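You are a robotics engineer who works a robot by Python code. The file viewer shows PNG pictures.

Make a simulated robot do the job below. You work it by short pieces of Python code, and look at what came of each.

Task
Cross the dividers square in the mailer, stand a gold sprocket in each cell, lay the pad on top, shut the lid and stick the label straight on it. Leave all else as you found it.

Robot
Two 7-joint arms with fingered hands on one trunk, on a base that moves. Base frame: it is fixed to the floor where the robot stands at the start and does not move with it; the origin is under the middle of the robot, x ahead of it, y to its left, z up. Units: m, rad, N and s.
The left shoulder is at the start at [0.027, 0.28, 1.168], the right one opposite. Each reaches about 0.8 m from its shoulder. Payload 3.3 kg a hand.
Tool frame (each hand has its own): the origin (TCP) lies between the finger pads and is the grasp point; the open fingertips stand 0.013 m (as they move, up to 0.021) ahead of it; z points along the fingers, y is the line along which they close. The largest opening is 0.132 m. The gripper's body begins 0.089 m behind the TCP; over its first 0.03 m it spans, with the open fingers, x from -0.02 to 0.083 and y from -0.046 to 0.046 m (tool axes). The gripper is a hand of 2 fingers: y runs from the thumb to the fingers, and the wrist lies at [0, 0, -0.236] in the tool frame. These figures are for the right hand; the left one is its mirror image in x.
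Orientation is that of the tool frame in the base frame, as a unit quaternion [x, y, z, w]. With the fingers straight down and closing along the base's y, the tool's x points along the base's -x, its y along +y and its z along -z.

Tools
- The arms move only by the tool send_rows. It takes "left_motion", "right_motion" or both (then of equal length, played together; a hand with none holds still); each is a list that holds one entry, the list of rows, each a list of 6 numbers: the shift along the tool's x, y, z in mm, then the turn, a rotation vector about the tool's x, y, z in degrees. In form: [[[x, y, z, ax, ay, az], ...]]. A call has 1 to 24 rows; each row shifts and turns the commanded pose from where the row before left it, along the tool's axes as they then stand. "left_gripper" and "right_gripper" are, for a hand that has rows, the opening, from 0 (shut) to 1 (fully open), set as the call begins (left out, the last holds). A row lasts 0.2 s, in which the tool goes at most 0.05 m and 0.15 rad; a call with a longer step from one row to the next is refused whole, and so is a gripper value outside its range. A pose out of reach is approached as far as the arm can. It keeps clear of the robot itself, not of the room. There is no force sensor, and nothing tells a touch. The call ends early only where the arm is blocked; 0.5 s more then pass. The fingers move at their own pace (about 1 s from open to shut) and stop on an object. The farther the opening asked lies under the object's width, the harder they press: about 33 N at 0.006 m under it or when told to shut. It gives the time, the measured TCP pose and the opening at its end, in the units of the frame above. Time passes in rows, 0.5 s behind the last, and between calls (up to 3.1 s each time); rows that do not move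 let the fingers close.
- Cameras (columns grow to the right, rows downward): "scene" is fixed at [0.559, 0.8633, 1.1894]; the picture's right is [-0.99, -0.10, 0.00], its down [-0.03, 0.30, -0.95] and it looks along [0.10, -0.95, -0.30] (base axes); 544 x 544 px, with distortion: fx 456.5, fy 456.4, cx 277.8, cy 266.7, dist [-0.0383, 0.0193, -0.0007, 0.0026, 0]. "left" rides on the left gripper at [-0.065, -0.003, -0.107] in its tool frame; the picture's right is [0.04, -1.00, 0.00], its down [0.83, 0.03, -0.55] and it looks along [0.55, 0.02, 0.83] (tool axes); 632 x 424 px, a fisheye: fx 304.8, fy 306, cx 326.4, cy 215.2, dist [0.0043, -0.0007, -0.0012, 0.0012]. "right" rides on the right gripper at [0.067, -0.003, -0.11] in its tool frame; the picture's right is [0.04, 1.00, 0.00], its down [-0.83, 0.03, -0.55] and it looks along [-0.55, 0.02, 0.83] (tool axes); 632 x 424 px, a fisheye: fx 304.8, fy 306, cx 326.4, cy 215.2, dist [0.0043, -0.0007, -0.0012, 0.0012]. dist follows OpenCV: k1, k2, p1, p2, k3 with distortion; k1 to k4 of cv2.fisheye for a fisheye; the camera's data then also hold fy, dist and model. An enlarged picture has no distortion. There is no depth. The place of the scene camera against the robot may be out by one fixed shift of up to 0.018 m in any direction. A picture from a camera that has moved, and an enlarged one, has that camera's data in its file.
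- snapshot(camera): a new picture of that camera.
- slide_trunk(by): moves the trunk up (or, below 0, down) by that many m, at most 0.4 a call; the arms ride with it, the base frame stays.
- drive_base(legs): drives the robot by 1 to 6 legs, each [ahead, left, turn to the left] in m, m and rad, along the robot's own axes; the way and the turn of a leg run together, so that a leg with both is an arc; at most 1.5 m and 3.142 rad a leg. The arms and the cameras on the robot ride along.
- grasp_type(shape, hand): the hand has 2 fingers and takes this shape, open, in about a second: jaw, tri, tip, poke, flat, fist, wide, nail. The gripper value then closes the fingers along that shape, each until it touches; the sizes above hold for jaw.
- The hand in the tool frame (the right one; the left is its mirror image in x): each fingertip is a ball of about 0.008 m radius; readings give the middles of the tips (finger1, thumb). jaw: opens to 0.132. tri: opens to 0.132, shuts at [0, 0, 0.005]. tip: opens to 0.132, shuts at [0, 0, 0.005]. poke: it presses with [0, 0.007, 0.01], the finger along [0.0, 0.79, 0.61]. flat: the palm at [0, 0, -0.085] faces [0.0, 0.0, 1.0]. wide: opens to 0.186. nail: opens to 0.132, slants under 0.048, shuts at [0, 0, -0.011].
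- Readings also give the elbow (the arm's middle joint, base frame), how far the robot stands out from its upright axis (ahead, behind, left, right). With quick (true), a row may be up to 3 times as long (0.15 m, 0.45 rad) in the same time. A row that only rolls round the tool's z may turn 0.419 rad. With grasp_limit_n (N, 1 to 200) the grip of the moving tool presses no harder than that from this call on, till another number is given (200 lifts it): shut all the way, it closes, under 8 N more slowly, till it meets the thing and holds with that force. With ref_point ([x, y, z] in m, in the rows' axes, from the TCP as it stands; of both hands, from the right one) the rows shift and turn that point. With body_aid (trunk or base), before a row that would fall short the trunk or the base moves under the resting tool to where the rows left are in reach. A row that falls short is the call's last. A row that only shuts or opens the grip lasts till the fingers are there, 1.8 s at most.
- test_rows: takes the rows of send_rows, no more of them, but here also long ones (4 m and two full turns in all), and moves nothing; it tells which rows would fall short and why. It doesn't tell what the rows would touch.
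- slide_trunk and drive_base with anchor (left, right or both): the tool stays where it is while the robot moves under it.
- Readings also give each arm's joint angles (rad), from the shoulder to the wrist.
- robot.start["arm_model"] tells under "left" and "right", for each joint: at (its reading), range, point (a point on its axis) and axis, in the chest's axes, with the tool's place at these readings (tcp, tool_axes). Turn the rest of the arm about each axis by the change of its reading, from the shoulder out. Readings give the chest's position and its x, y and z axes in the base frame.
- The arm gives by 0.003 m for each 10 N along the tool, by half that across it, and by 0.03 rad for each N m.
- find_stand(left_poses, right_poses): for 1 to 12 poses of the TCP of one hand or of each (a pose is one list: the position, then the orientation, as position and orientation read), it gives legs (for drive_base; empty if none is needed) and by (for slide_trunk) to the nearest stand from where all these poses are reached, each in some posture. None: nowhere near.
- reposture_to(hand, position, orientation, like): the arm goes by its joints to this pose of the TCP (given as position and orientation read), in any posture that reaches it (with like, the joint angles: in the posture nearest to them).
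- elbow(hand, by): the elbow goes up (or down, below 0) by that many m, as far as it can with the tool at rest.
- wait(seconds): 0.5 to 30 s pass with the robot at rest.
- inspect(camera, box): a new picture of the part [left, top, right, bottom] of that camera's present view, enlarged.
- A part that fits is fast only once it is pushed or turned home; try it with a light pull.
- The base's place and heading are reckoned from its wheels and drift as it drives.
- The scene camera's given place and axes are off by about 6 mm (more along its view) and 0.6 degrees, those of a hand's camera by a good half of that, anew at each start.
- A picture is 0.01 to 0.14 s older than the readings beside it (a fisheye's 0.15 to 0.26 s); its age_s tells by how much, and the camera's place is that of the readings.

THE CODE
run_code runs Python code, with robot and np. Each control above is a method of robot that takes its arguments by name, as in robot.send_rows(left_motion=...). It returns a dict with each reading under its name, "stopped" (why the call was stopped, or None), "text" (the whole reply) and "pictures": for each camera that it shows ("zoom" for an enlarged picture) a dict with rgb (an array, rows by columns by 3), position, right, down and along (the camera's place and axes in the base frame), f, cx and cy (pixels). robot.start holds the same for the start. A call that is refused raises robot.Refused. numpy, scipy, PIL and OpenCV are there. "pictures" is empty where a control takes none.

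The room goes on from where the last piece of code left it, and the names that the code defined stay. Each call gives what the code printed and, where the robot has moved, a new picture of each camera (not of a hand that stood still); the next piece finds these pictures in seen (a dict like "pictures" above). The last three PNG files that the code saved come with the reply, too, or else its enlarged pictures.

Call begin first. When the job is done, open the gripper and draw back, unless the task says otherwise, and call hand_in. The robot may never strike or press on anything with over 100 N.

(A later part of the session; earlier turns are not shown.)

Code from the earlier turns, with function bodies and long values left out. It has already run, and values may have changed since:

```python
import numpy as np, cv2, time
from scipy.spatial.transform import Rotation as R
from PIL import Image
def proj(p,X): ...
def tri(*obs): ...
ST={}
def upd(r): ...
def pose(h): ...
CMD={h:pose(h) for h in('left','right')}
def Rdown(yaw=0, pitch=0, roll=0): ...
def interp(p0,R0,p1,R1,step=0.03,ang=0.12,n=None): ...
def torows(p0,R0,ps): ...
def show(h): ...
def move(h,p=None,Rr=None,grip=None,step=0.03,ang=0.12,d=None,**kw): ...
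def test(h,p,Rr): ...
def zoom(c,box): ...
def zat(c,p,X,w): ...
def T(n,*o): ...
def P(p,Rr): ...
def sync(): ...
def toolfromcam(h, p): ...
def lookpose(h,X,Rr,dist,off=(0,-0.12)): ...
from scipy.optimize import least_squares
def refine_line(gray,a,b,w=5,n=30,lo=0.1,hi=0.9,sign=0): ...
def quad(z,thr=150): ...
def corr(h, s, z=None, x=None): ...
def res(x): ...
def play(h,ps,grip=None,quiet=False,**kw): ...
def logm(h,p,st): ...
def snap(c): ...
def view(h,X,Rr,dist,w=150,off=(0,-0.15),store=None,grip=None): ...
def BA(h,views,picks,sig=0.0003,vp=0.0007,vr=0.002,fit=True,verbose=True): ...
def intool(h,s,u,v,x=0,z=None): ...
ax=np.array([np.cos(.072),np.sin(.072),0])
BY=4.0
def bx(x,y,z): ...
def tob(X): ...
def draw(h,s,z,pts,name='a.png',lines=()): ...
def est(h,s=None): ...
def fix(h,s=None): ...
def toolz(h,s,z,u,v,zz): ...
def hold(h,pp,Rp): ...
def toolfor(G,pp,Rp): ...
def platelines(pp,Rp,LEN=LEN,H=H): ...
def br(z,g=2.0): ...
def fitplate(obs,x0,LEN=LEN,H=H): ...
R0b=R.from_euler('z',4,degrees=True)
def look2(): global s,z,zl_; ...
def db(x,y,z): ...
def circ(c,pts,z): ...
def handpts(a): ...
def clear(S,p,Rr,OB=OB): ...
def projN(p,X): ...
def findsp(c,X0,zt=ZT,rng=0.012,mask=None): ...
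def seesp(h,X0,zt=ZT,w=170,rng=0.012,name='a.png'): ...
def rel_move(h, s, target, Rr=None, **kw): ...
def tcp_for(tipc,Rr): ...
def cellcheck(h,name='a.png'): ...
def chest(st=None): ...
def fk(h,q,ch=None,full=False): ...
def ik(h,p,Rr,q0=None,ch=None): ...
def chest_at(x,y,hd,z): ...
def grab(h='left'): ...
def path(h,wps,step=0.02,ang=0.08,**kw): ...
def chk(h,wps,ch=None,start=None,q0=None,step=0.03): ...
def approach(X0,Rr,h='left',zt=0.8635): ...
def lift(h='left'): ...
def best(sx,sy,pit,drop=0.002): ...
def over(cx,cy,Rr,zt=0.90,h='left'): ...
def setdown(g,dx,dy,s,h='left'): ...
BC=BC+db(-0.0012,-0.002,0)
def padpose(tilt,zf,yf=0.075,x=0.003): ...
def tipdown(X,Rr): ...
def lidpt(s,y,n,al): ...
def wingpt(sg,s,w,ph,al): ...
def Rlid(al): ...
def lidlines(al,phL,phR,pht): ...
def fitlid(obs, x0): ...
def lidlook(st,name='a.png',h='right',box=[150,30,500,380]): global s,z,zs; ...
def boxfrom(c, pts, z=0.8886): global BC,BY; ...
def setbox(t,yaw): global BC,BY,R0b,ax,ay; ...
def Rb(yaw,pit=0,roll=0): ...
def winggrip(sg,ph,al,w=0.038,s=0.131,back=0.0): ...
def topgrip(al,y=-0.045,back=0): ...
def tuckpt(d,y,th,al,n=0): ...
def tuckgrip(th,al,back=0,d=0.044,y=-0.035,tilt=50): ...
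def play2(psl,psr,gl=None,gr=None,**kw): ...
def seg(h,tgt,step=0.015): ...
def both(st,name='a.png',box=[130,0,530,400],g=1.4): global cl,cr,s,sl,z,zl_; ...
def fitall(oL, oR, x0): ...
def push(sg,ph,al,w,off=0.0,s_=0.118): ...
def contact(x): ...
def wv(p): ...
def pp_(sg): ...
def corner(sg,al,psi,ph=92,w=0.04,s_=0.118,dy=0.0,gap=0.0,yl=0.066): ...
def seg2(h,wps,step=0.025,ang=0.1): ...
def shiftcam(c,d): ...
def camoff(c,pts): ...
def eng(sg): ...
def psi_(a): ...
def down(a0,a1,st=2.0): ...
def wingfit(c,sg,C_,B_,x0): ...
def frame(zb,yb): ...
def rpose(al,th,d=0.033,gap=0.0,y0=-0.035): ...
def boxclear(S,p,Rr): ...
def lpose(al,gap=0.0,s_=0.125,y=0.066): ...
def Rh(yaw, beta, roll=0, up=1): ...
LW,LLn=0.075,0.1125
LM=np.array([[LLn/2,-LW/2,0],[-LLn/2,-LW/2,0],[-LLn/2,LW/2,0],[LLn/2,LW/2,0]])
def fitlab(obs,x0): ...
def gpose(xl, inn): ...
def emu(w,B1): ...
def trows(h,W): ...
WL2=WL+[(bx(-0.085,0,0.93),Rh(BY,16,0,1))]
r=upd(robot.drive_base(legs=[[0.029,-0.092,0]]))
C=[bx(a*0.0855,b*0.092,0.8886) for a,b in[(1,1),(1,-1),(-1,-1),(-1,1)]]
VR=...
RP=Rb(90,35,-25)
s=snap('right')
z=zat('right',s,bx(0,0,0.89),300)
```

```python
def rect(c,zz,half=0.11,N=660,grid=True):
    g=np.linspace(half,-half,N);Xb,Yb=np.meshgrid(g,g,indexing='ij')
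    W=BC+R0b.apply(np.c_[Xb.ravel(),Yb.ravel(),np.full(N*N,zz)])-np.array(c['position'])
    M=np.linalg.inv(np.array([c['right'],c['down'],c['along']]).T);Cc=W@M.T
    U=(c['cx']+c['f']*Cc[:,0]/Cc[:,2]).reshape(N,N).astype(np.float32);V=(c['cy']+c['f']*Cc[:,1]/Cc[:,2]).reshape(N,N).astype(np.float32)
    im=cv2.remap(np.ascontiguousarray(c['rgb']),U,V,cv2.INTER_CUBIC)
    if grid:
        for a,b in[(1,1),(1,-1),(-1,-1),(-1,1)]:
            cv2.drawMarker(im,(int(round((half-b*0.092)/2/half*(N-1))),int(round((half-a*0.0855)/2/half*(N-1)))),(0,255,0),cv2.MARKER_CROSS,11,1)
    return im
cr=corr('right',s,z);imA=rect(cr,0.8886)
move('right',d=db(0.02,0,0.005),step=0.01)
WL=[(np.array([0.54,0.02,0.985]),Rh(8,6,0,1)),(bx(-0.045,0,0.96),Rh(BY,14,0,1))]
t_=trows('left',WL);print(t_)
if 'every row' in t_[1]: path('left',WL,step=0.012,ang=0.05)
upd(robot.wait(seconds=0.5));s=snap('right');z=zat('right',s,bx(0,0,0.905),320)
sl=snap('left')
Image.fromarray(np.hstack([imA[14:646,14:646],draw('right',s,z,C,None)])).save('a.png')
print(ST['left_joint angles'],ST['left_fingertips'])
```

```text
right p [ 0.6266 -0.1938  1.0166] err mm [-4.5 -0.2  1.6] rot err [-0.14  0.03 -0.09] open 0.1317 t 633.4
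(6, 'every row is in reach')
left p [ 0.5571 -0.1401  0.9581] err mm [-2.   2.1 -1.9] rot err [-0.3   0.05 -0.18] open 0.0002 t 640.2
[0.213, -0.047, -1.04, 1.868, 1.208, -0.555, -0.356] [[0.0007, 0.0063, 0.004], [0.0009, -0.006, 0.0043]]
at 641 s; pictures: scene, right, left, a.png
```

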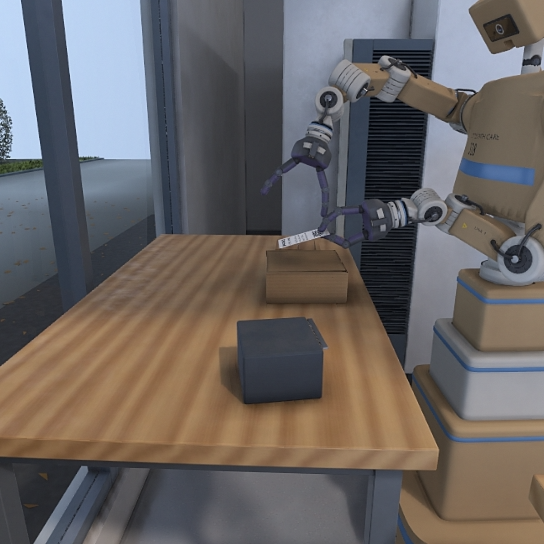

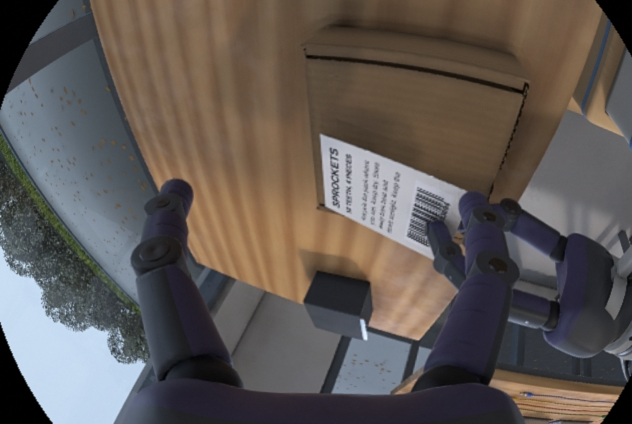

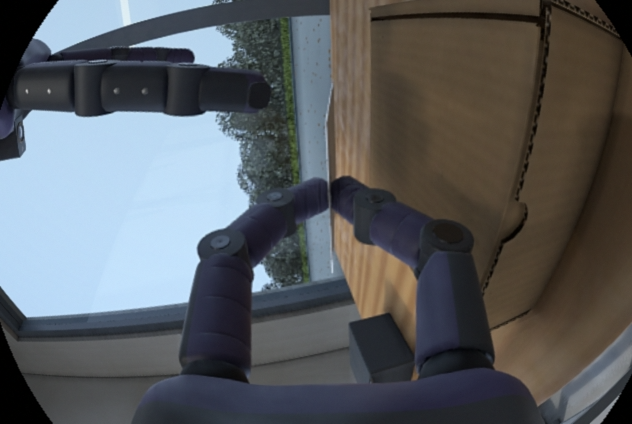

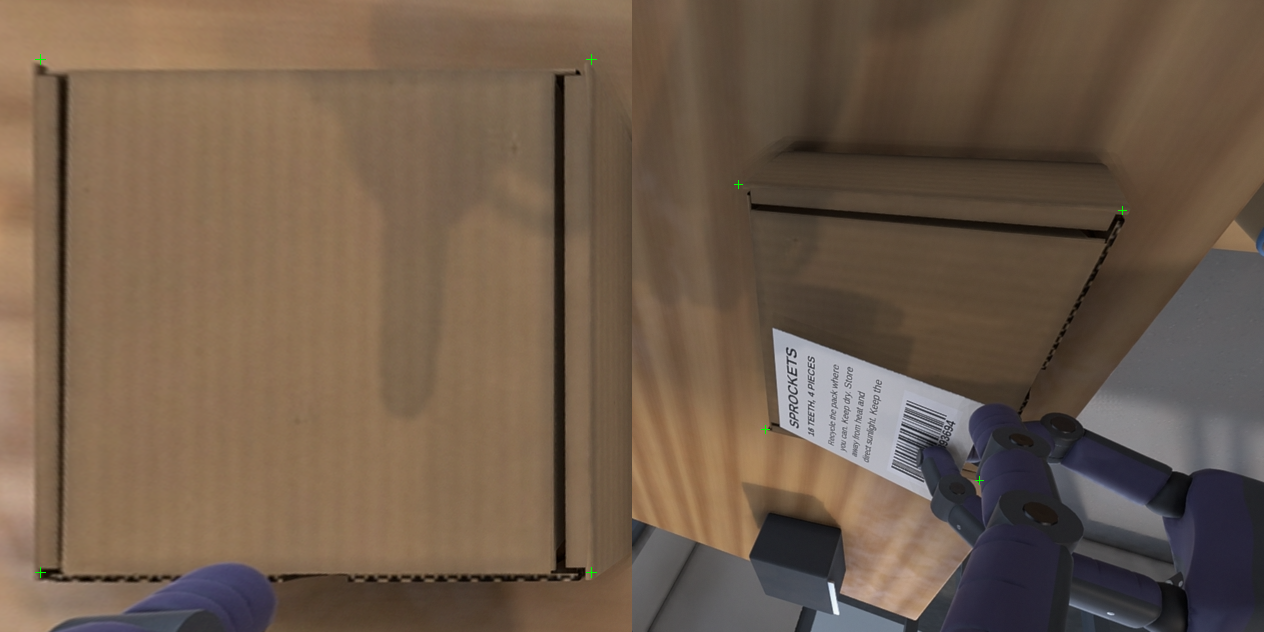

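```python
setbox(bx(-0.0023,0.0008,0)[:2],BY)
C=[bx(a*0.0855,b*0.092,0.8886) for a,b in[(1,1),(1,-1),(-1,-1),(-1,1)]]
VR=(bx(0.02,-0.035,1.02),Rb(90,30,-22));t_=trows('right',[VR]);print(t_)
if 'every row' in t_[1]: path('right',[VR],step=0.015,ang=0.08,grip=0.0)
path('left',[(bx(-0.045,0,0.938),Rh(BY,14,0,1))],step=0.006)
upd(robot.wait(seconds=0.5));s=snap('right');z=zat('right',s,bx(0,0,0.9),290)
sl=snap('left');zl_=zoom('left',[206,50,446,290])
Image.fromarray(np.hstack([br(zl_,1.3),draw('right',s,z,C,None)])).save('a.png')
```

```text
(2, 'every row is in reach')
right p [ 0.6224 -0.1686  1.0198] err mm [-3.1 -0.3 -0.2] rot err [-0.03  0.05 -0.21] open 0.0933 t 642.6
left p [ 0.5559 -0.1422  0.9376] err mm [-0.8 -0.5 -0.4] rot err [-0.48 -0.1   0.  ] open 0.0002 t 643.9
at 645 s; pictures: scene, right, left, a.png
```

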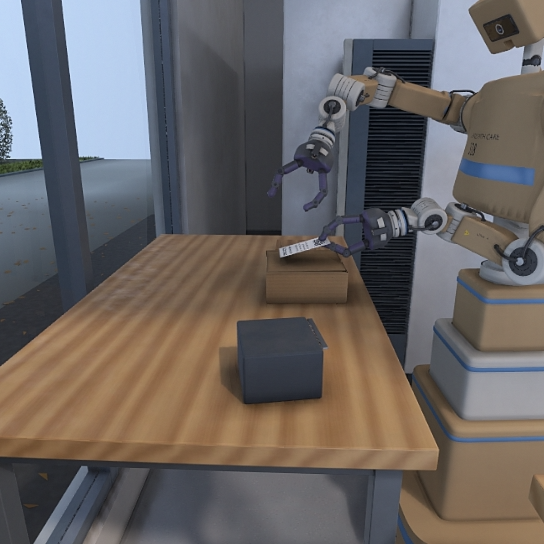

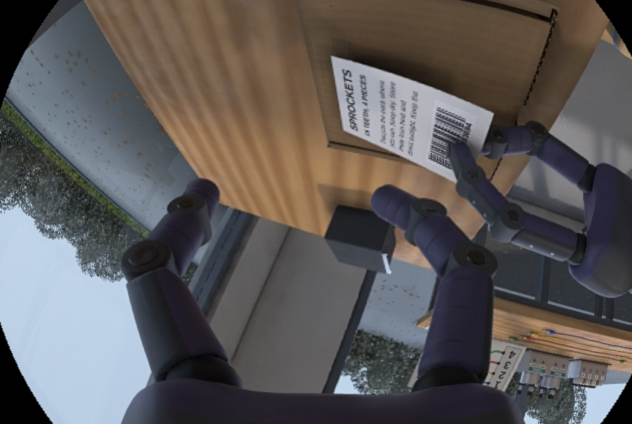

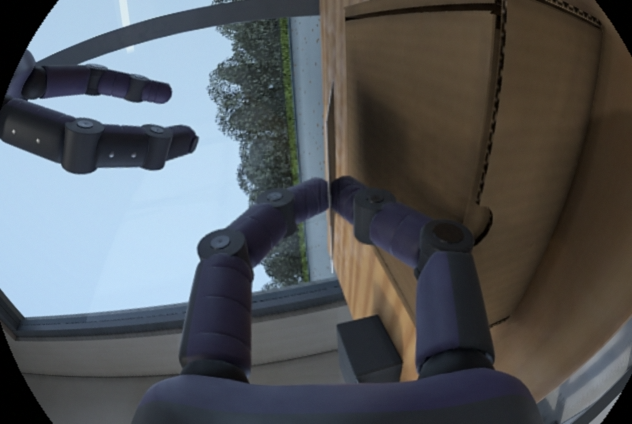

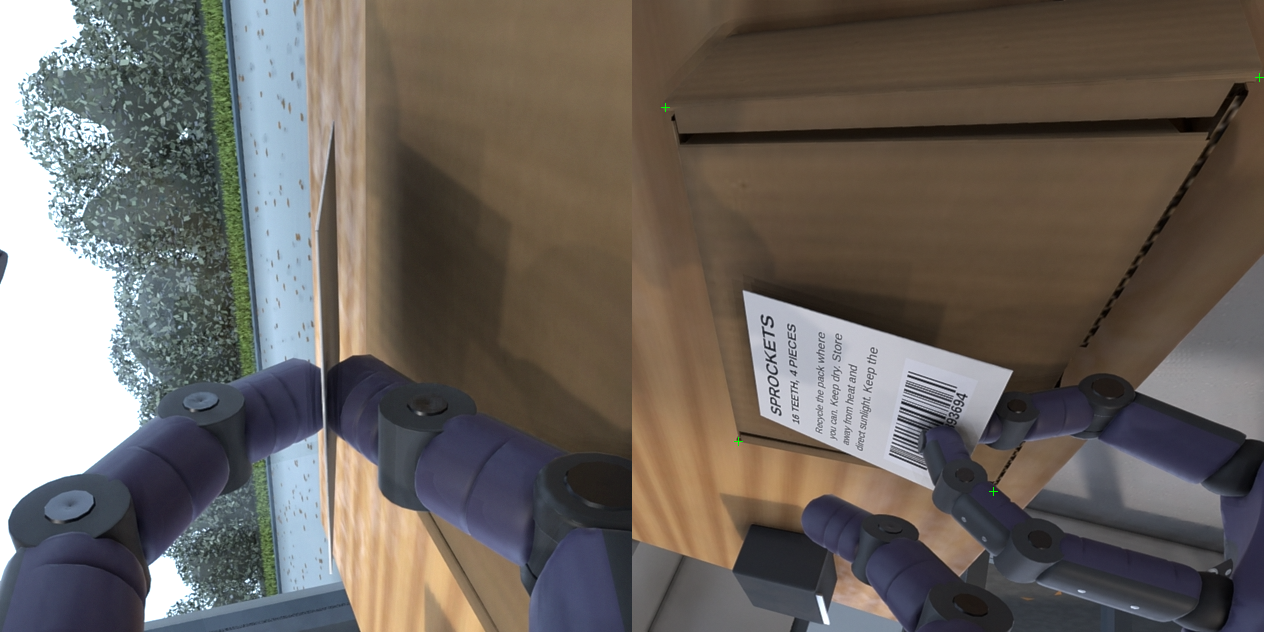

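```python
from scipy.ndimage import map_coordinates as mc
def labedges(c,x0,wins=(10,4,3),verbose=True):
    im=c['rgb'].astype(np.float32);g=im.min(2);x=np.array(x0,float)
    W=lambda x,m:x[:3]+R.from_euler('ZYX',x[3:],degrees=True).apply(m)
    for w in wins:
        E=[]
        for i in range(4):
            a,b=LM[i],LM[(i+1)%4];A,B_=proj(c,W(x,a)),proj(c,W(x,b));cen=proj(c,x[:3]);d=(B_-A)/np.linalg.norm(B_-A);n=np.array([-d[1],d[0]])
            if (A-cen)@n<0:n=-n
            for t in np.linspace(0.04,0.96,40):
                P_=A+(B_-A)*t;k=np.arange(-w,w+.01,0.25);v=mc(g,[P_[1]+k*n[1],P_[0]+k*n[0]],order=1)
                if v[:3].mean()-v[-3:].mean()<45 or v[:3].mean()<115:continue
                hl=(v[:3].mean()+v[-3:].mean())/2;j=np.where(v>hl)[0][-1]
                if j>=len(v)-1:continue
                E.append((i,P_+n*(k[j]+0.25*(v[j]-hl)/(v[j]-v[j+1]))))
        def res(x):
            Pq=[proj(c,W(x,m)) for m in LM];r=[]
            for i,uv in E:
                d=Pq[(i+1)%4]-Pq[i];d=d/np.linalg.norm(d);r.append(d[0]*(uv-Pq[i])[1]-d[1]*(uv-Pq[i])[0])
            return np.array(r)
        o=least_squares(res,x,x_scale=[.001]*3+[1]*3,loss='cauchy',f_scale=0.4);x=o.x
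    if verbose:print('edges',np.bincount([e[0] for e in E],minlength=4),'med',np.median(np.abs(o.fun)).round(2),'label box-frame',tob(x[:3]),'yaw',round(x[3]-BY,2),'pitch/roll',x[4:].round(2))
    return x
cr=corr('right',s,z)
x0=fitlab([(cr,0,(743-632,291)),(cr,1,(1013-632,371)),(cr,3,(761-632,415))],[*bx(0,0,0.925),BY,17,0]);print(x0)
xh=labedges(cr,x0)
Rq=R.from_euler('ZYX',xh[3:],degrees=True)
for m in LM:print(tob(xh[:3]+Rq.apply(m)))
t,Rt=est('left',sl);print('in tool',Rt.inv().apply(xh[:3]-t),(Rt.inv()*Rq).as_matrix().round(3))
imA=rect(cr,0.8886);Image.fromarray(br({'rgb':imA},1.4)).save('a.png')
cl=corr('left',sl,zl_);draw('left',sl,zl_,[xh[:3]+Rq.apply(m) for m in LM],'b.png')
```

```text
res mm [-0. -0.  0. -0. -0.  0.]
[ 0.6018 -0.1369  0.9249  7.6333 15.703   0.0096]
edges [40 21 37 40] med 0.04 label box-frame [ 0.0006 -0.0019  0.9259] yaw 0.52 pitch/roll [16.08  0.41]
[ 0.0549 -0.0389  0.9101]
[-0.0532 -0.0399  0.9413]
[-0.0537  0.0351  0.9418]
[0.0544 0.0361 0.9106]
in tool [-0.0019  0.0003  0.0476] [[ 0.008  1.    -0.003]
 [-0.041  0.003  0.999]
 [ 0.999 -0.008  0.041]]
at 645 s; pictures: a.png, b.png
```

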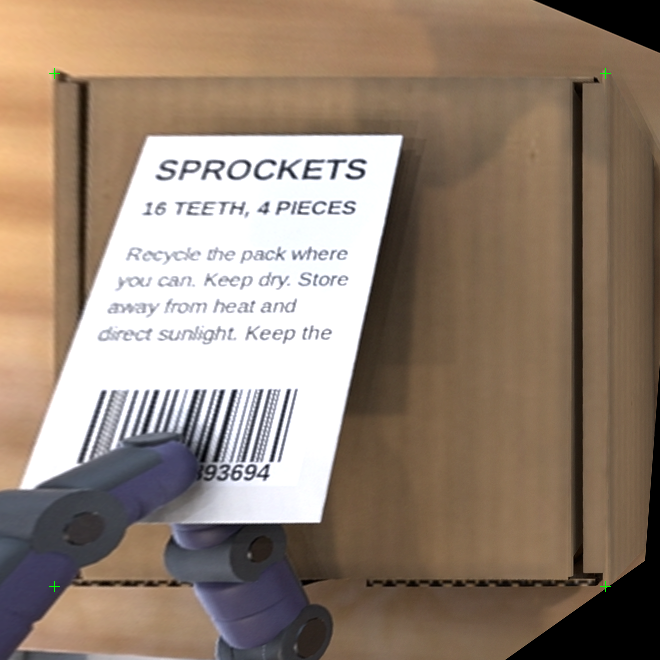

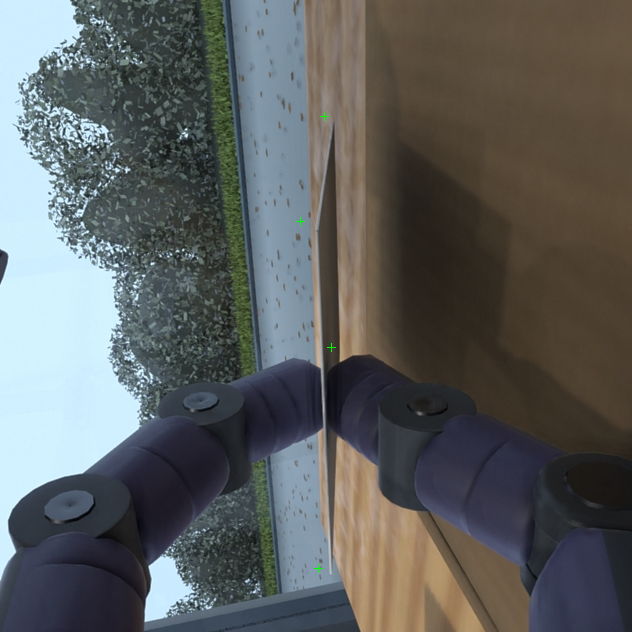

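```python
fix('left',sl)
t,Rt=CMD['left'];LT=(Rt.inv().apply(xh[:3]-t)+[0,-0.001,0],Rt.inv()*Rq)
ZL=0.8897
def lab_pose(tilt,dz=0.0,xf=0.057,yf=0.0,yaw=0.0):
    Rl=R.from_euler('ZYX',[BY+yaw,tilt,0],degrees=True);cen=bx(xf,yf,ZL+dz)-Rl.apply([LLn/2,0,0])
    Rt=Rl*LT[1].inv();return cen-Rt.apply(LT[0]),Rt
for tl in(16,19,21,23):print(tl,tob(lab_pose(tl)[0]),boxclear(handpts(0.0065),*lab_pose(tl)),boxclear(handpts(0.0115),*lab_pose(tl)))
W_=[lab_pose(21,0.015),lab_pose(21,0.005)];t_=trows('left',W_+[lab_pose(21,0),(lab_pose(21,0)[0]-0.05*ax,lab_pose(21,0)[1])]);print(t_)
if 'every row' in t_[1]: path('left',W_,step=0.004,ang=0.03)
upd(robot.wait(seconds=0.5));s=snap('right');z=zat('right',s,bx(0,0,0.9),290)
sl=snap('left');zl_=zoom('left',[216,50,476,310])
cr=corr('right',s,z);xh=labedges(cr,[*(lab_pose(21,0.005)[0]+lab_pose(21,0.005)[1].apply(LT[0])),BY,21,0],wins=(14,8,4,3))
Rq=R.from_euler('ZYX',xh[3:],degrees=True)
for m in LM:print(tob(xh[:3]+Rq.apply(m)))
Image.fromarray(np.hstack([br(zl_,1.4),draw('right',s,z,C+[xh[:3]+Rq.apply(m) for m in LM],None)])).save('a.png')
```

```text
fix left [-0.7 -0.2 -1.1] [-0.25  0.04  0.1 ]
16 [-0.0431  0.0023  0.9171] (np.float64(-0.5), np.float64(65.5)) (np.float64(-3.2), np.float64(61.6))
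19 [-0.0415  0.0023  0.9223] (np.float64(6.3), np.float64(73.5)) (np.float64(3.1), np.float64(69.6))
21 [-0.0403  0.0023  0.9257] (np.float64(10.9), np.float64(78.7)) (np.float64(7.8), np.float64(74.9))
23 [-0.039   0.0023  0.9291] (np.float64(15.3), np.float64(84.0)) (np.float64(12.5), np.float64(80.2))
(4, 'every row is in reach')
left p [ 0.5614 -0.1387  0.9306] err mm [ 0.4  0.2 -0.1] rot err [ 0.26 -0.05 -0.04] open 0.0002 t 648.3
edges [40 20 35 40] med 0.03 label box-frame [ 0.0059 -0.0004  0.9144] yaw -0.06 pitch/roll [21.36  0.08]
[ 0.0582 -0.0379  0.8938]
[-0.0465 -0.0378  0.9348]
[-0.0464  0.0372  0.9349]
[0.0584 0.0371 0.8939]
at 649 s; pictures: scene, right, left, a.png
```

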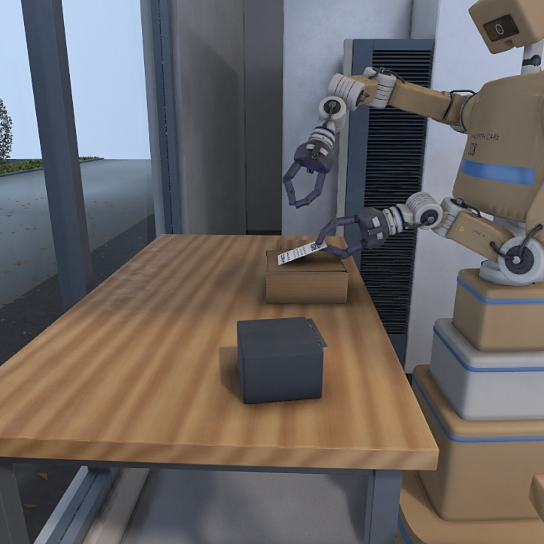

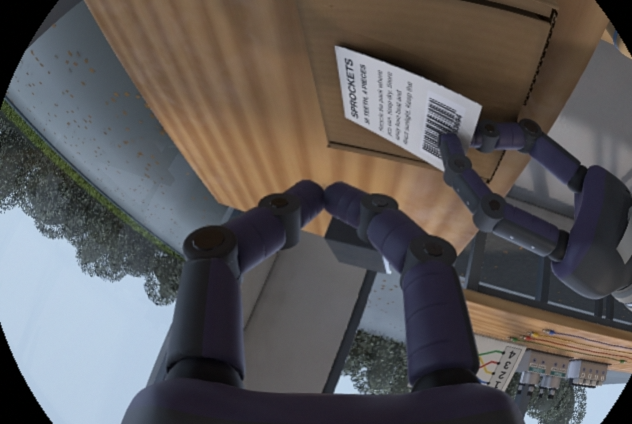

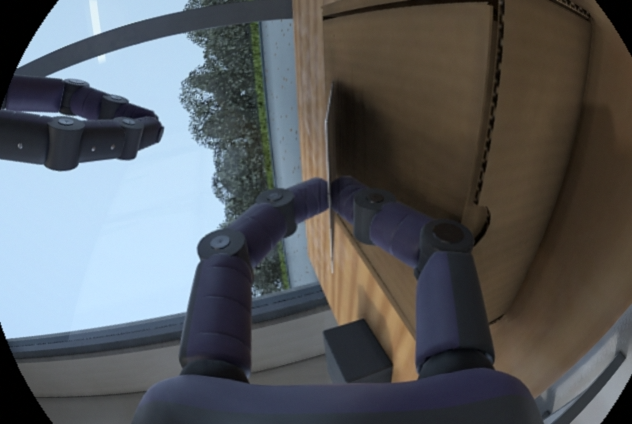

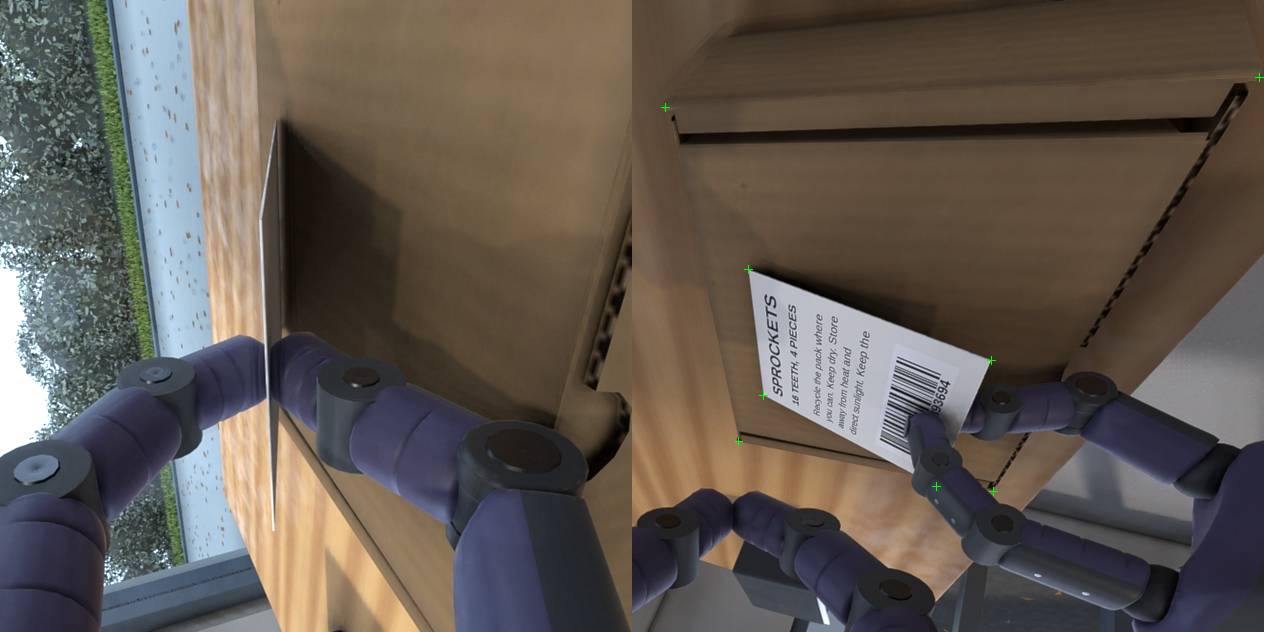

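```python
fix('left',sl)
p,Rr=CMD['left']
move('left',p+db(-0.001,0,-0.0045),Rr,step=0.0015)
upd(robot.wait(seconds=0.5));s=snap('right');z=zat('right',s,bx(0,0,0.9),290)
sl=snap('left');zl_=zoom('left',[216,50,476,310])
cr=corr('right',s,z);xh=labedges(cr,xh+np.r_[0,0,-0.004,0,0,0],wins=(14,8,4,3))
Rq=R.from_euler('ZYX',xh[3:],degrees=True)
for m in LM:print(tob(xh[:3]+Rq.apply(m)))
Image.fromarray(np.hstack([br(zl_,1.6),draw('right',s,z,C+[xh[:3]+Rq.apply(m) for m in LM],None)])).save('a.png')
Sg=handpts(0.0065);nL=Rq.apply([0,0,1])
def tack(RP,inn=0.007,gap=0.0):
    P0=xh[:3]+Rq.apply([LLn/2-inn,0,0]);p=P0+nL*0.02-RP.apply([0,0.0065,0.0047])
    d=(p+RP.apply(Sg[:,:3])-P0)@nL-Sg[:,3];k=np.argmin(d)
    return p-nL*(d[k]-gap),RP,k,np.sort(d-d[k])
def hs(h,p,Rr):
    S=np.vstack([Sg,[(0.067 if h=='right' else -0.065),0,-0.125,0.025]]);return p+Rr.apply(S[:,:3]),S[:,3]
Wl,rl=hs('left',*CMD['left'])
for RP in(Rb(90,35,-25),Rb(90,38,-10),Rb(90,42,0),Rb(70,40,0),Rb(60,40,0),Rb(60,38,10),Rb(45,38,10),Rb(45,35,0)):
    p,_,k,d=tack(RP);Wr,rr=hs('right',p,RP);cl_=(np.linalg.norm(Wl[:,None]-Wr[None],axis=2)-rl[:,None]-rr[None]).min()
    dd=(Wr[:-1]-xh[:3])@nL-rr[:-1]
    print(tob(BC+RP.apply([0,0,1])).round(2),'k',k,Sg[k].round(3),'DIP',(1000*dd[[5,71]]).round(1),'handgap',round(cl_,3),chk('right',[(p+[0,0,0.04],RP),(p,RP)])[0][-1])
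```

```text
fix left [ 0.9  0.7 -0.9] [ 0.26 -0.13 -0.06]
left p [ 0.5611 -0.138   0.9251] err mm [ 0.1  0.4 -0.2] rot err [-0.17  0.06  0.18] open 0.0002 t 650.0
edges [40 19 36 40] med 0.04 label box-frame [0.005  0.0001 0.9116] yaw -0.1 pitch/roll [19.29  0.3 ]
[ 0.058  -0.0375  0.8928]
[-0.0482 -0.0373  0.93  ]
[-0.0479  0.0377  0.9304]
[0.0583 0.0375 0.8932]
[ 0.42  0.52 -0.74] k 87 [ 0.009  0.032 -0.006  0.   ] DIP [31.7  3.4] handgap 0.026 (np.float64(0.0), 0.74, 0.69)
[ 0.17  0.61 -0.78] k 89 [ 0.009  0.029 -0.003  0.   ] DIP [25.6  3.7] handgap 0.038 (np.float64(14.3), 0.2, 0.2)
[-0.    0.67 -0.74] k 66 [0.    0.006 0.005 0.008] DIP [21.3  4.4] handgap 0.047 (np.float64(37.6), 0.2, 0.2)
[ 0.22  0.6  -0.77] k 89 [ 0.009  0.029 -0.003  0.   ] DIP [19.9  4. ] handgap 0.035 (np.float64(7.2), 0.21, 0.21)
[ 0.32  0.56 -0.77] k 89 [ 0.009  0.029 -0.003  0.   ] DIP [18.8  4. ] handgap 0.028 (np.float64(0.0), 0.41, 0.32)
[ 0.15  0.61 -0.78] k 66 [0.    0.006 0.005 0.008] DIP [17.4  6.9] handgap 0.038 (np.float64(16.4), 0.2, 0.2)
[ 0.31  0.55 -0.78] k 66 [0.    0.006 0.005 0.008] DIP [15.4  7. ] handgap 0.029 (np.float64(0.0), 0.32, 0.26)
[ 0.41  0.41 -0.82] k 66 [0.    0.006 0.005 0.008] DIP [18.   5.1] handgap 0.025 (np.float64(0.1), 0.49, 0.49)
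at 651 s; pictures: scene, left, a.png
```

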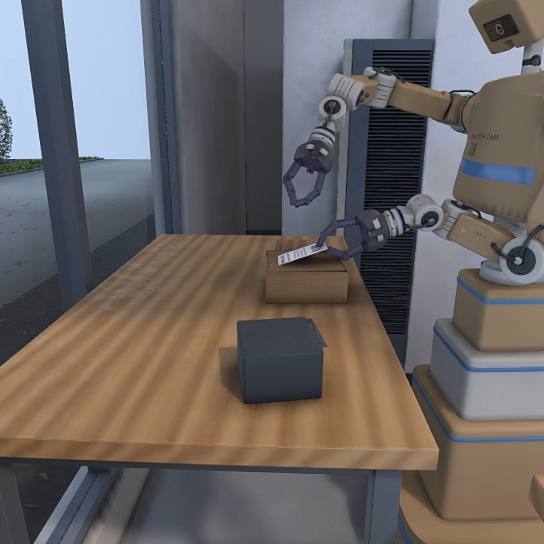

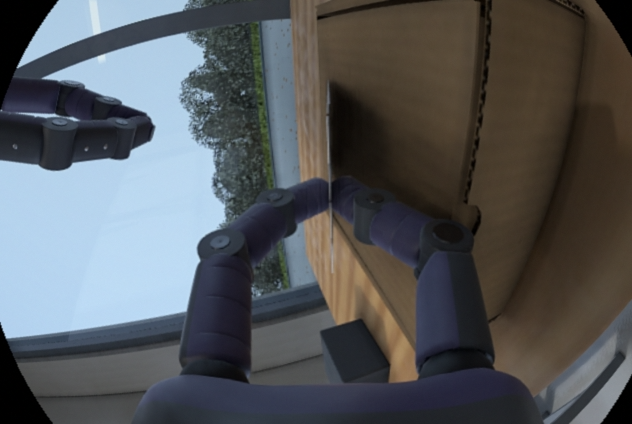

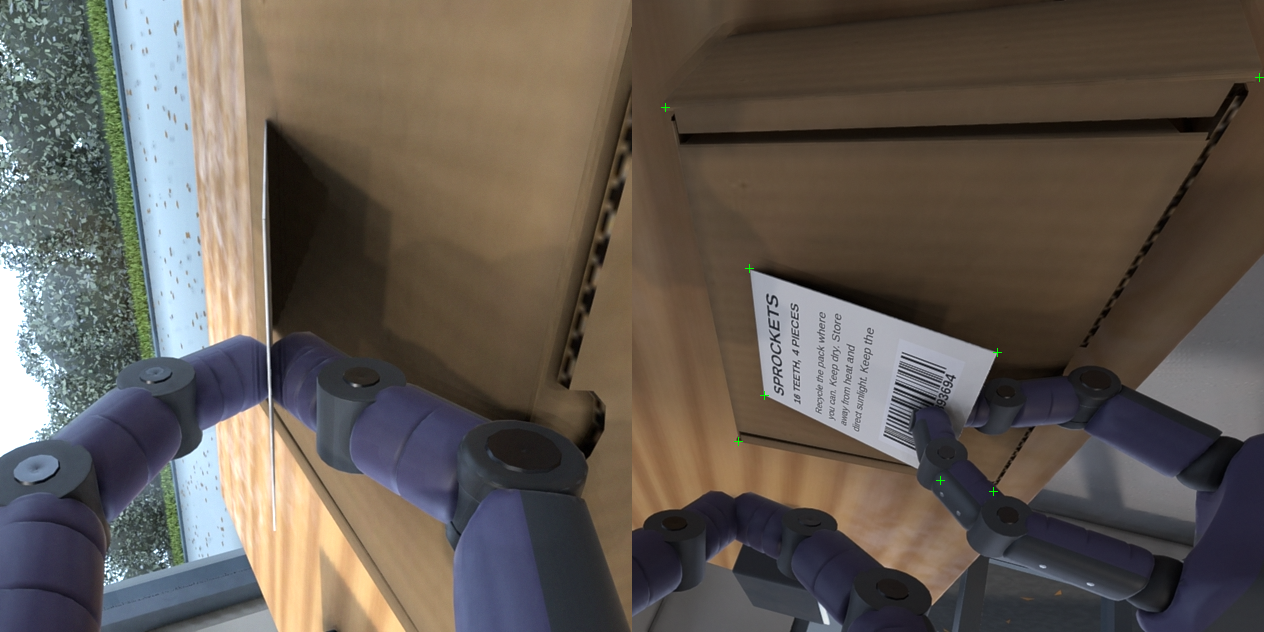

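```python
out=[]
for yw in(15,25,35,45):
  for pt in(36,42,48):
    for rl_ in(0,8,16,24):
        RP=Rb(yw,pt,rl_);p,_,k,d=tack(RP);Wr,rr=hs('right',p,RP);cl_=(np.linalg.norm(Wl[:,None]-Wr[None],axis=2)-rl[:,None]-rr[None]).min()
        dd=(Wr[:-1]-xh[:3])@nL-rr[:-1];oth=np.delete(dd,[0,1,2,3,66,67,68,69]).min()
        low=(Wr[:,2]-rr-0.892);lowo=np.delete(low,[0,1,2,3,66,67,68,69]).min()
        q,e=ik('right',p,RP)
        if e<5e-4 and q[3]>0.6 and cl_>0.015 and k in(0,66):print(yw,pt,rl_,tob(BC+RP.apply([0,0,1])).round(2),k,'other',round(oth*1000,1),'lid',round(lowo*1000,1),round(low[0]*1000,1),'gap',round(cl_,3),'q4',round(q[3],2))
```

```text
15 36 16 [ 0.47  0.41 -0.78] 0 other 6.5 lid 10.1 0.9 gap 0.031 q4 0.63
15 36 24 [ 0.41  0.53 -0.74] 0 other 5.6 lid 7.8 0.5 gap 0.036 q4 0.64
15 42 16 [ 0.55  0.43 -0.71] 0 other 5.0 lid 8.8 0.8 gap 0.022 q4 0.87
15 42 24 [ 0.49  0.55 -0.68] 0 other 4.5 lid 6.6 0.4 gap 0.03 q4 0.87
15 48 24 [ 0.55  0.57 -0.61] 0 other 3.5 lid 5.4 0.3 gap 0.024 q4 1.0
25 42 8 [ 0.54  0.41 -0.74] 66 other 2.5 lid 10.8 1.5 gap 0.02 q4 0.82
25 42 16 [ 0.47  0.52 -0.71] 66 other 3.8 lid 8.2 0.2 gap 0.027 q4 0.79
25 42 24 [ 0.38  0.63 -0.68] 0 other 5.5 lid 6.1 -0.2 gap 0.031 q4 0.67
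25 48 16 [ 0.53  0.55 -0.64] 66 other 2.3 lid 7.2 0.5 gap 0.022 q4 0.96
25 48 24 [ 0.44  0.66 -0.61] 0 other 3.9 lid 4.9 -0.2 gap 0.026 q4 0.85
35 42 0 [ 0.55  0.38 -0.74] 66 other 0.3 lid 9.8 2.9 gap 0.017 q4 0.8
35 42 8 [ 0.46  0.49 -0.74] 66 other 2.0 lid 10.8 1.5 gap 0.024 q4 0.75
35 48 8 [ 0.52  0.54 -0.66] 66 other 0.7 lid 9.5 1.7 gap 0.02 q4 0.93
35 48 16 [ 0.43  0.64 -0.64] 66 other 2.0 lid 7.2 0.5 gap 0.025 q4 0.81
45 48 8 [ 0.42  0.62 -0.66] 66 other 0.3 lid 9.5 1.7 gap 0.024 q4 0.78
at 651 s; pictures: none, as the robot has not moved
```

```python
RP=Rb(18,40,19)
def tack(RP,inn=0.0065,gap=0.0):
    P0=xh[:3]+Rq.apply([LLn/2-inn,0,0]);p=P0+nL*0.02-RP.apply([0,0,0.0047])
    d=(p+RP.apply(Sg[:,:3])-P0)@nL-Sg[:,3];k=np.argmin(d)
    return p-nL*(d[k]-gap),RP
pT=tack(RP)[0];print(tob(pT))
W_=[(bx(0.04,-0.03,1.01),RP),(pT+[0,0,0.03],RP),(pT+[0,0,0.007],RP)]
t_=trows('right',W_+[(pT-[0,0,0.003],RP)]);print(t_)
ps=[];p,Rr=CMD['right']
for q,Rq_ in W_:
    ps+=interp(p,Rr,q,Rq_,0.01,0.1);p,Rr=ps[-1]
gaps=[]
for p,Rr in ps:
    Wr,rr=hs('right',p,Rr);gaps.append((np.linalg.norm(Wl[:,None]-Wr[None],axis=2)-rl[:,None]-rr[None]).min())
print(np.round(gaps,3))
if 'every row' in t_[1] and min(gaps)>0.015:
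    path('right',W_[:2],step=0.012,ang=0.1);fix('right');path('right',W_[2:],step=0.006)
upd(robot.wait(seconds=0.5));s=snap('right');z=zoom('right',[190,0,470,280])
sl=snap('left');zl_=zoom('left',[256,60,396,200])
Image.fromarray(np.hstack([br(zl_,1.6),br(z,1.2)])).save('a.png');print(ST['right_fingertips'])
```

```text
[ 0.0525 -0.0024  0.9065]
(10, 'every row is in reach')
[0.065 0.065 0.065 0.065 0.066 0.067 0.069 0.071 0.073 0.075 0.078 0.072 0.067 0.063 0.058 0.052 0.047 0.042 0.039 0.035 0.033 0.031]
right p [ 0.6521 -0.1307  0.9371] err mm [-1.6  1.1  0.6] rot err [-0.18 -0.06  0.2 ] open 0.0001 t 654.6
fix right [-2.1  1.1  1.2] [-0.12 -0.23  0.17]
right p [ 0.6514 -0.1314  0.9131] err mm [-2.3  0.4 -0.4] rot err [ 0.25  0.01 -0.03] open 0.0001 t 656.3
[[0.0003, 0.0024, 0.0055], [0.0003, -0.0057, 0.0043]]
at 657 s; pictures: scene, right, a.png
```

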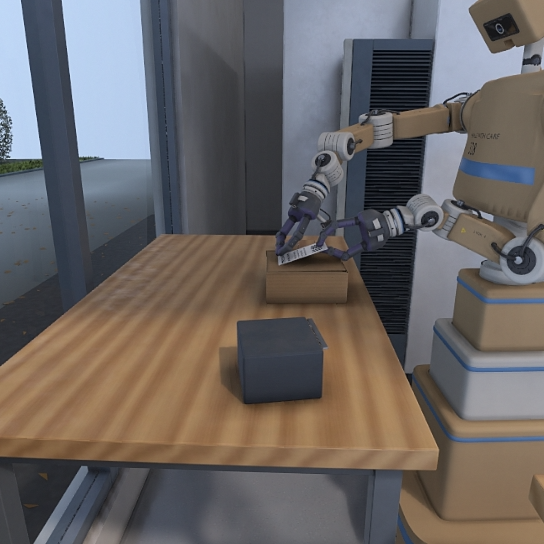

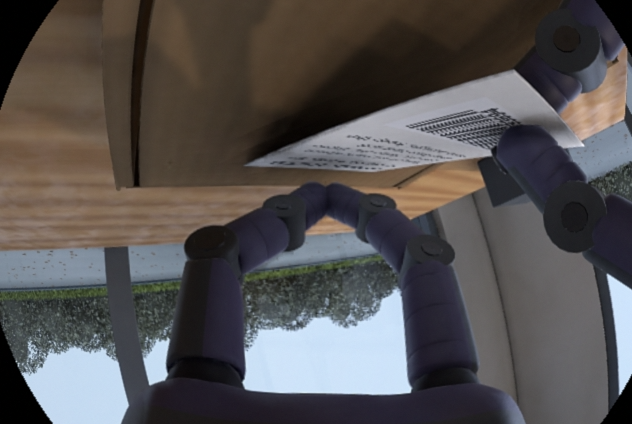

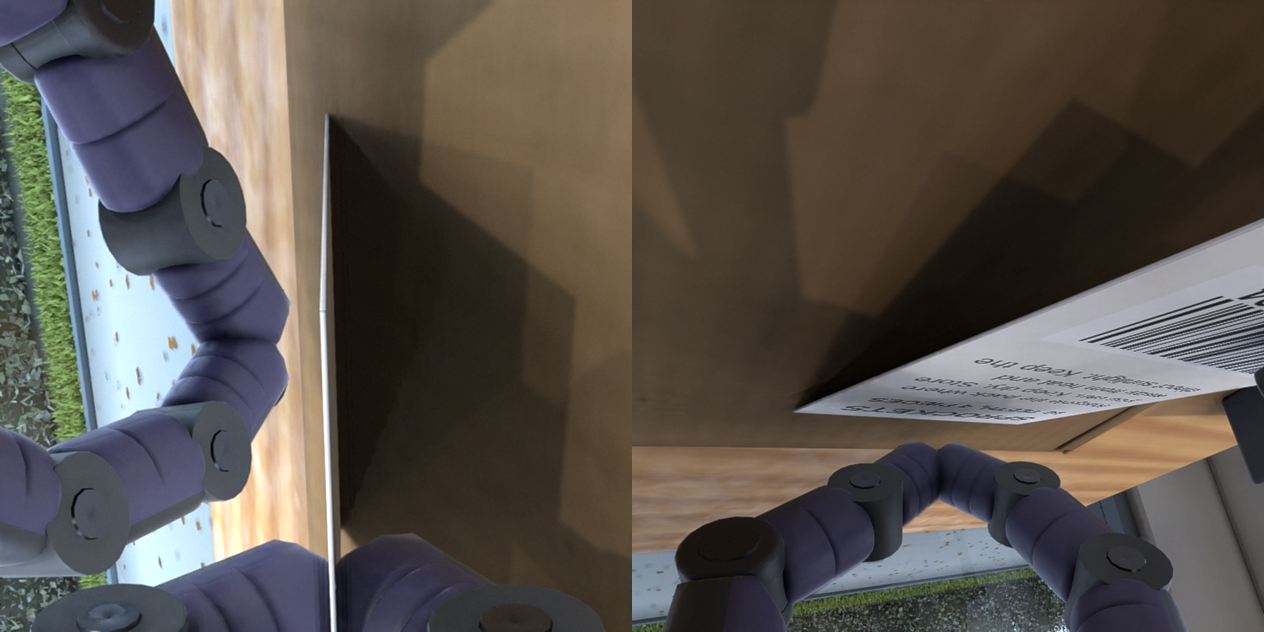

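```python
fix('right',s)
move('right',d=[0,0,-0.0055],step=0.0015)
upd(robot.wait(seconds=0.5));za=zoom('left',[286,90,366,170])
print(pose('right')[0],tob(pose('right')[0]))
Image.fromarray(br(za,1.6)).save('a.png');print(ST['right_fingertips'])
```

```text
fix right [-1.9  0.6 -0.4] [ 0.22  0.02 -0.05]
right p [ 0.6522 -0.1331  0.9071] err mm [ 0.4 -1.9 -0.6] rot err [-0.    0.09  0.04] open 0.0001 t 657.9
[ 0.6523 -0.1333  0.9072] [ 0.0509 -0.0036  0.9072]
[[0.0003, 0.0024, 0.0055], [0.0003, -0.0057, 0.0043]]
at 658 s; pictures: scene, right, a.png
```

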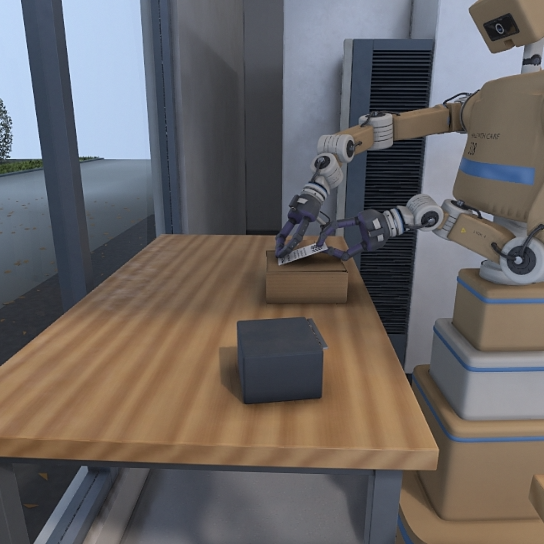

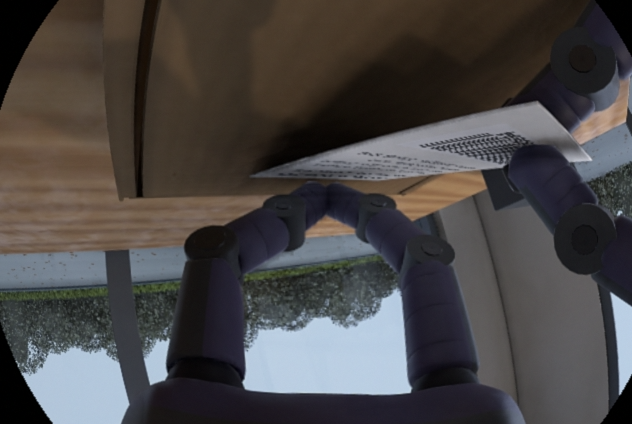

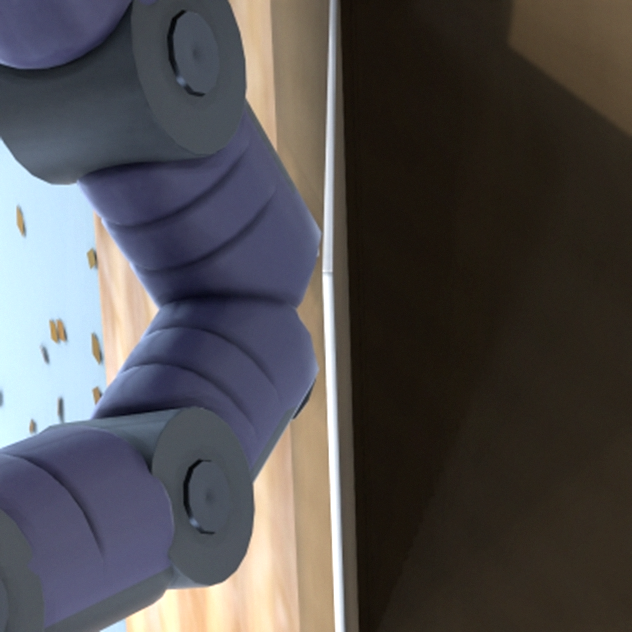

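```python
move('right',d=[0,0,-0.003],step=0.001)
upd(robot.wait(seconds=0.5));za=zoom('left',[286,90,366,170]);s=snap('right');z=zoom('right',[220,60,440,280])
print(tob(pose('right')[0]))
Image.fromarray(np.hstack([br(za,1.6),br(z,1.3)])).save('a.png');print(ST['right_fingertips'])
```

```text
right p [ 0.6528 -0.1318  0.9063] err mm [ 1.  -0.6  1.6] rot err [-0.    0.09  0.04] open 0.0001 t 659.3
[ 0.0516 -0.0023  0.9062]
[[0.0003, 0.0024, 0.0055], [-0.0001, -0.0049, 0.0033]]
at 660 s; pictures: scene, a.png
```

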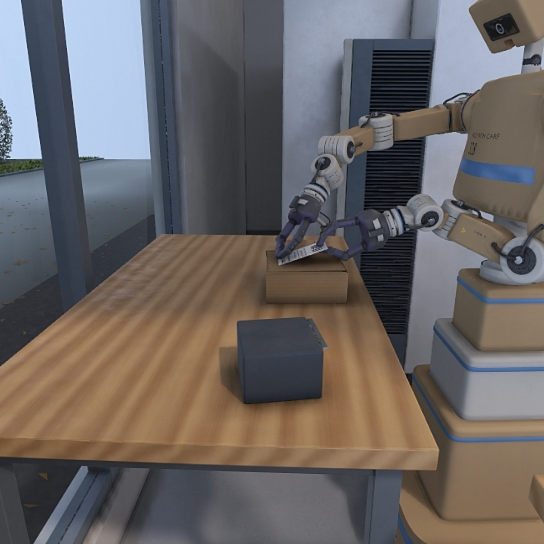

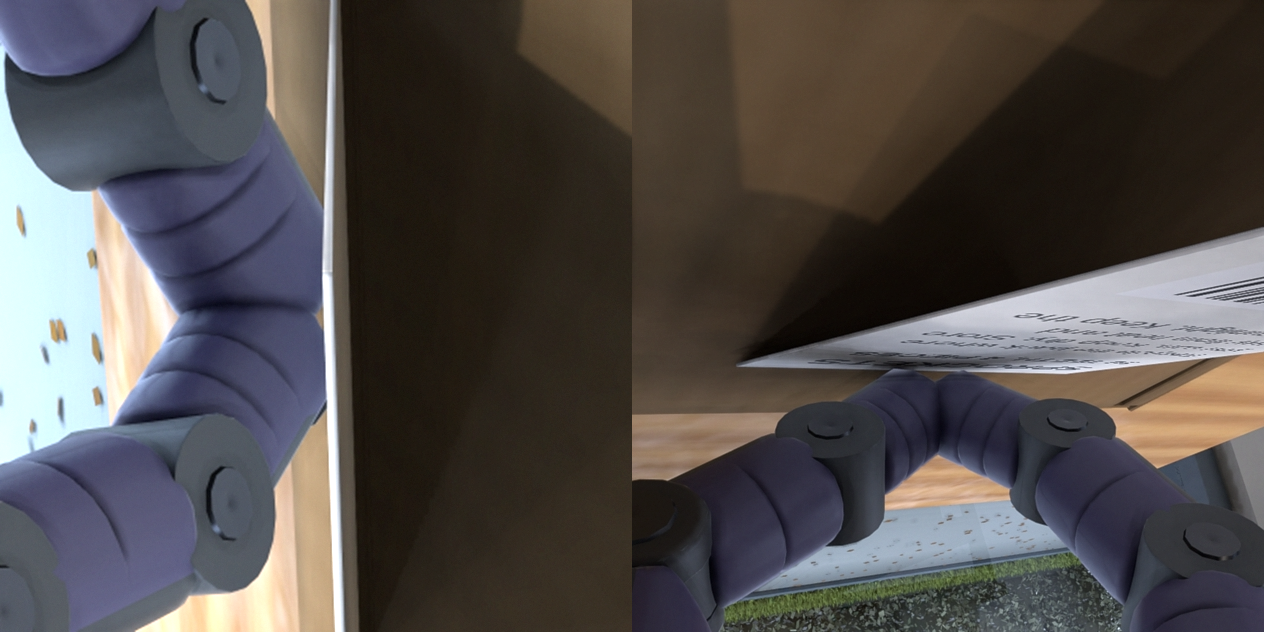

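```python
move('right',d=[0,0,-0.0012],step=0.001)
fix('left')
p,Rr=CMD['left']
play('left',[(p+[0,0,0.0007*i],Rr) for i in range(1,4)]+[(p+[0,0,0.0021],Rr)]*3,grip=0.01/0.132)
print(ST['left_fingertips'],ST['right_fingertips'])
za=zoom('left',[236,60,436,260])
p,Rr=CMD['left']
path('left',[(p+db(-0.010,0,0.0005),Rr)],step=0.002)
upd(robot.wait(seconds=0.5));zl_=zoom('left',[236,60,436,260])
Image.fromarray(np.hstack([br(za,1.6),br(zl_,1.6)])).save('a.png')
zs=zoom('scene',[260,215,360,315]);Image.fromarray(br(zs,1.2)).save('b.png')
```

```text
right p [ 0.6529 -0.1318  0.9061] err mm [ 1.1 -0.6  2.6] rot err [ 0.03 -0.14 -0.04] open 0.0001 t 660.3
fix left [ 0.   0.6 -0.6] [-0.13 -0.07  0.07]
left p [ 0.5591 -0.1391  0.9265] err mm [-1.9 -1.3 -0.3] rot err [ 0.06 -0.01  0.03] open 0.008 t 662.8
[[0.0006, 0.0102, 0.005], [-0.0002, -0.0115, 0.004]] [[0.0003, 0.0024, 0.0055], [-0.0001, -0.0049, 0.0033]]
left p [ 0.5509 -0.1412  0.93  ] err mm [-0.2 -2.2  2.7] rot err [ 0.15  0.05 -0.04] open 0.008 t 664.3
at 665 s; pictures: scene, left, a.png, b.png
```

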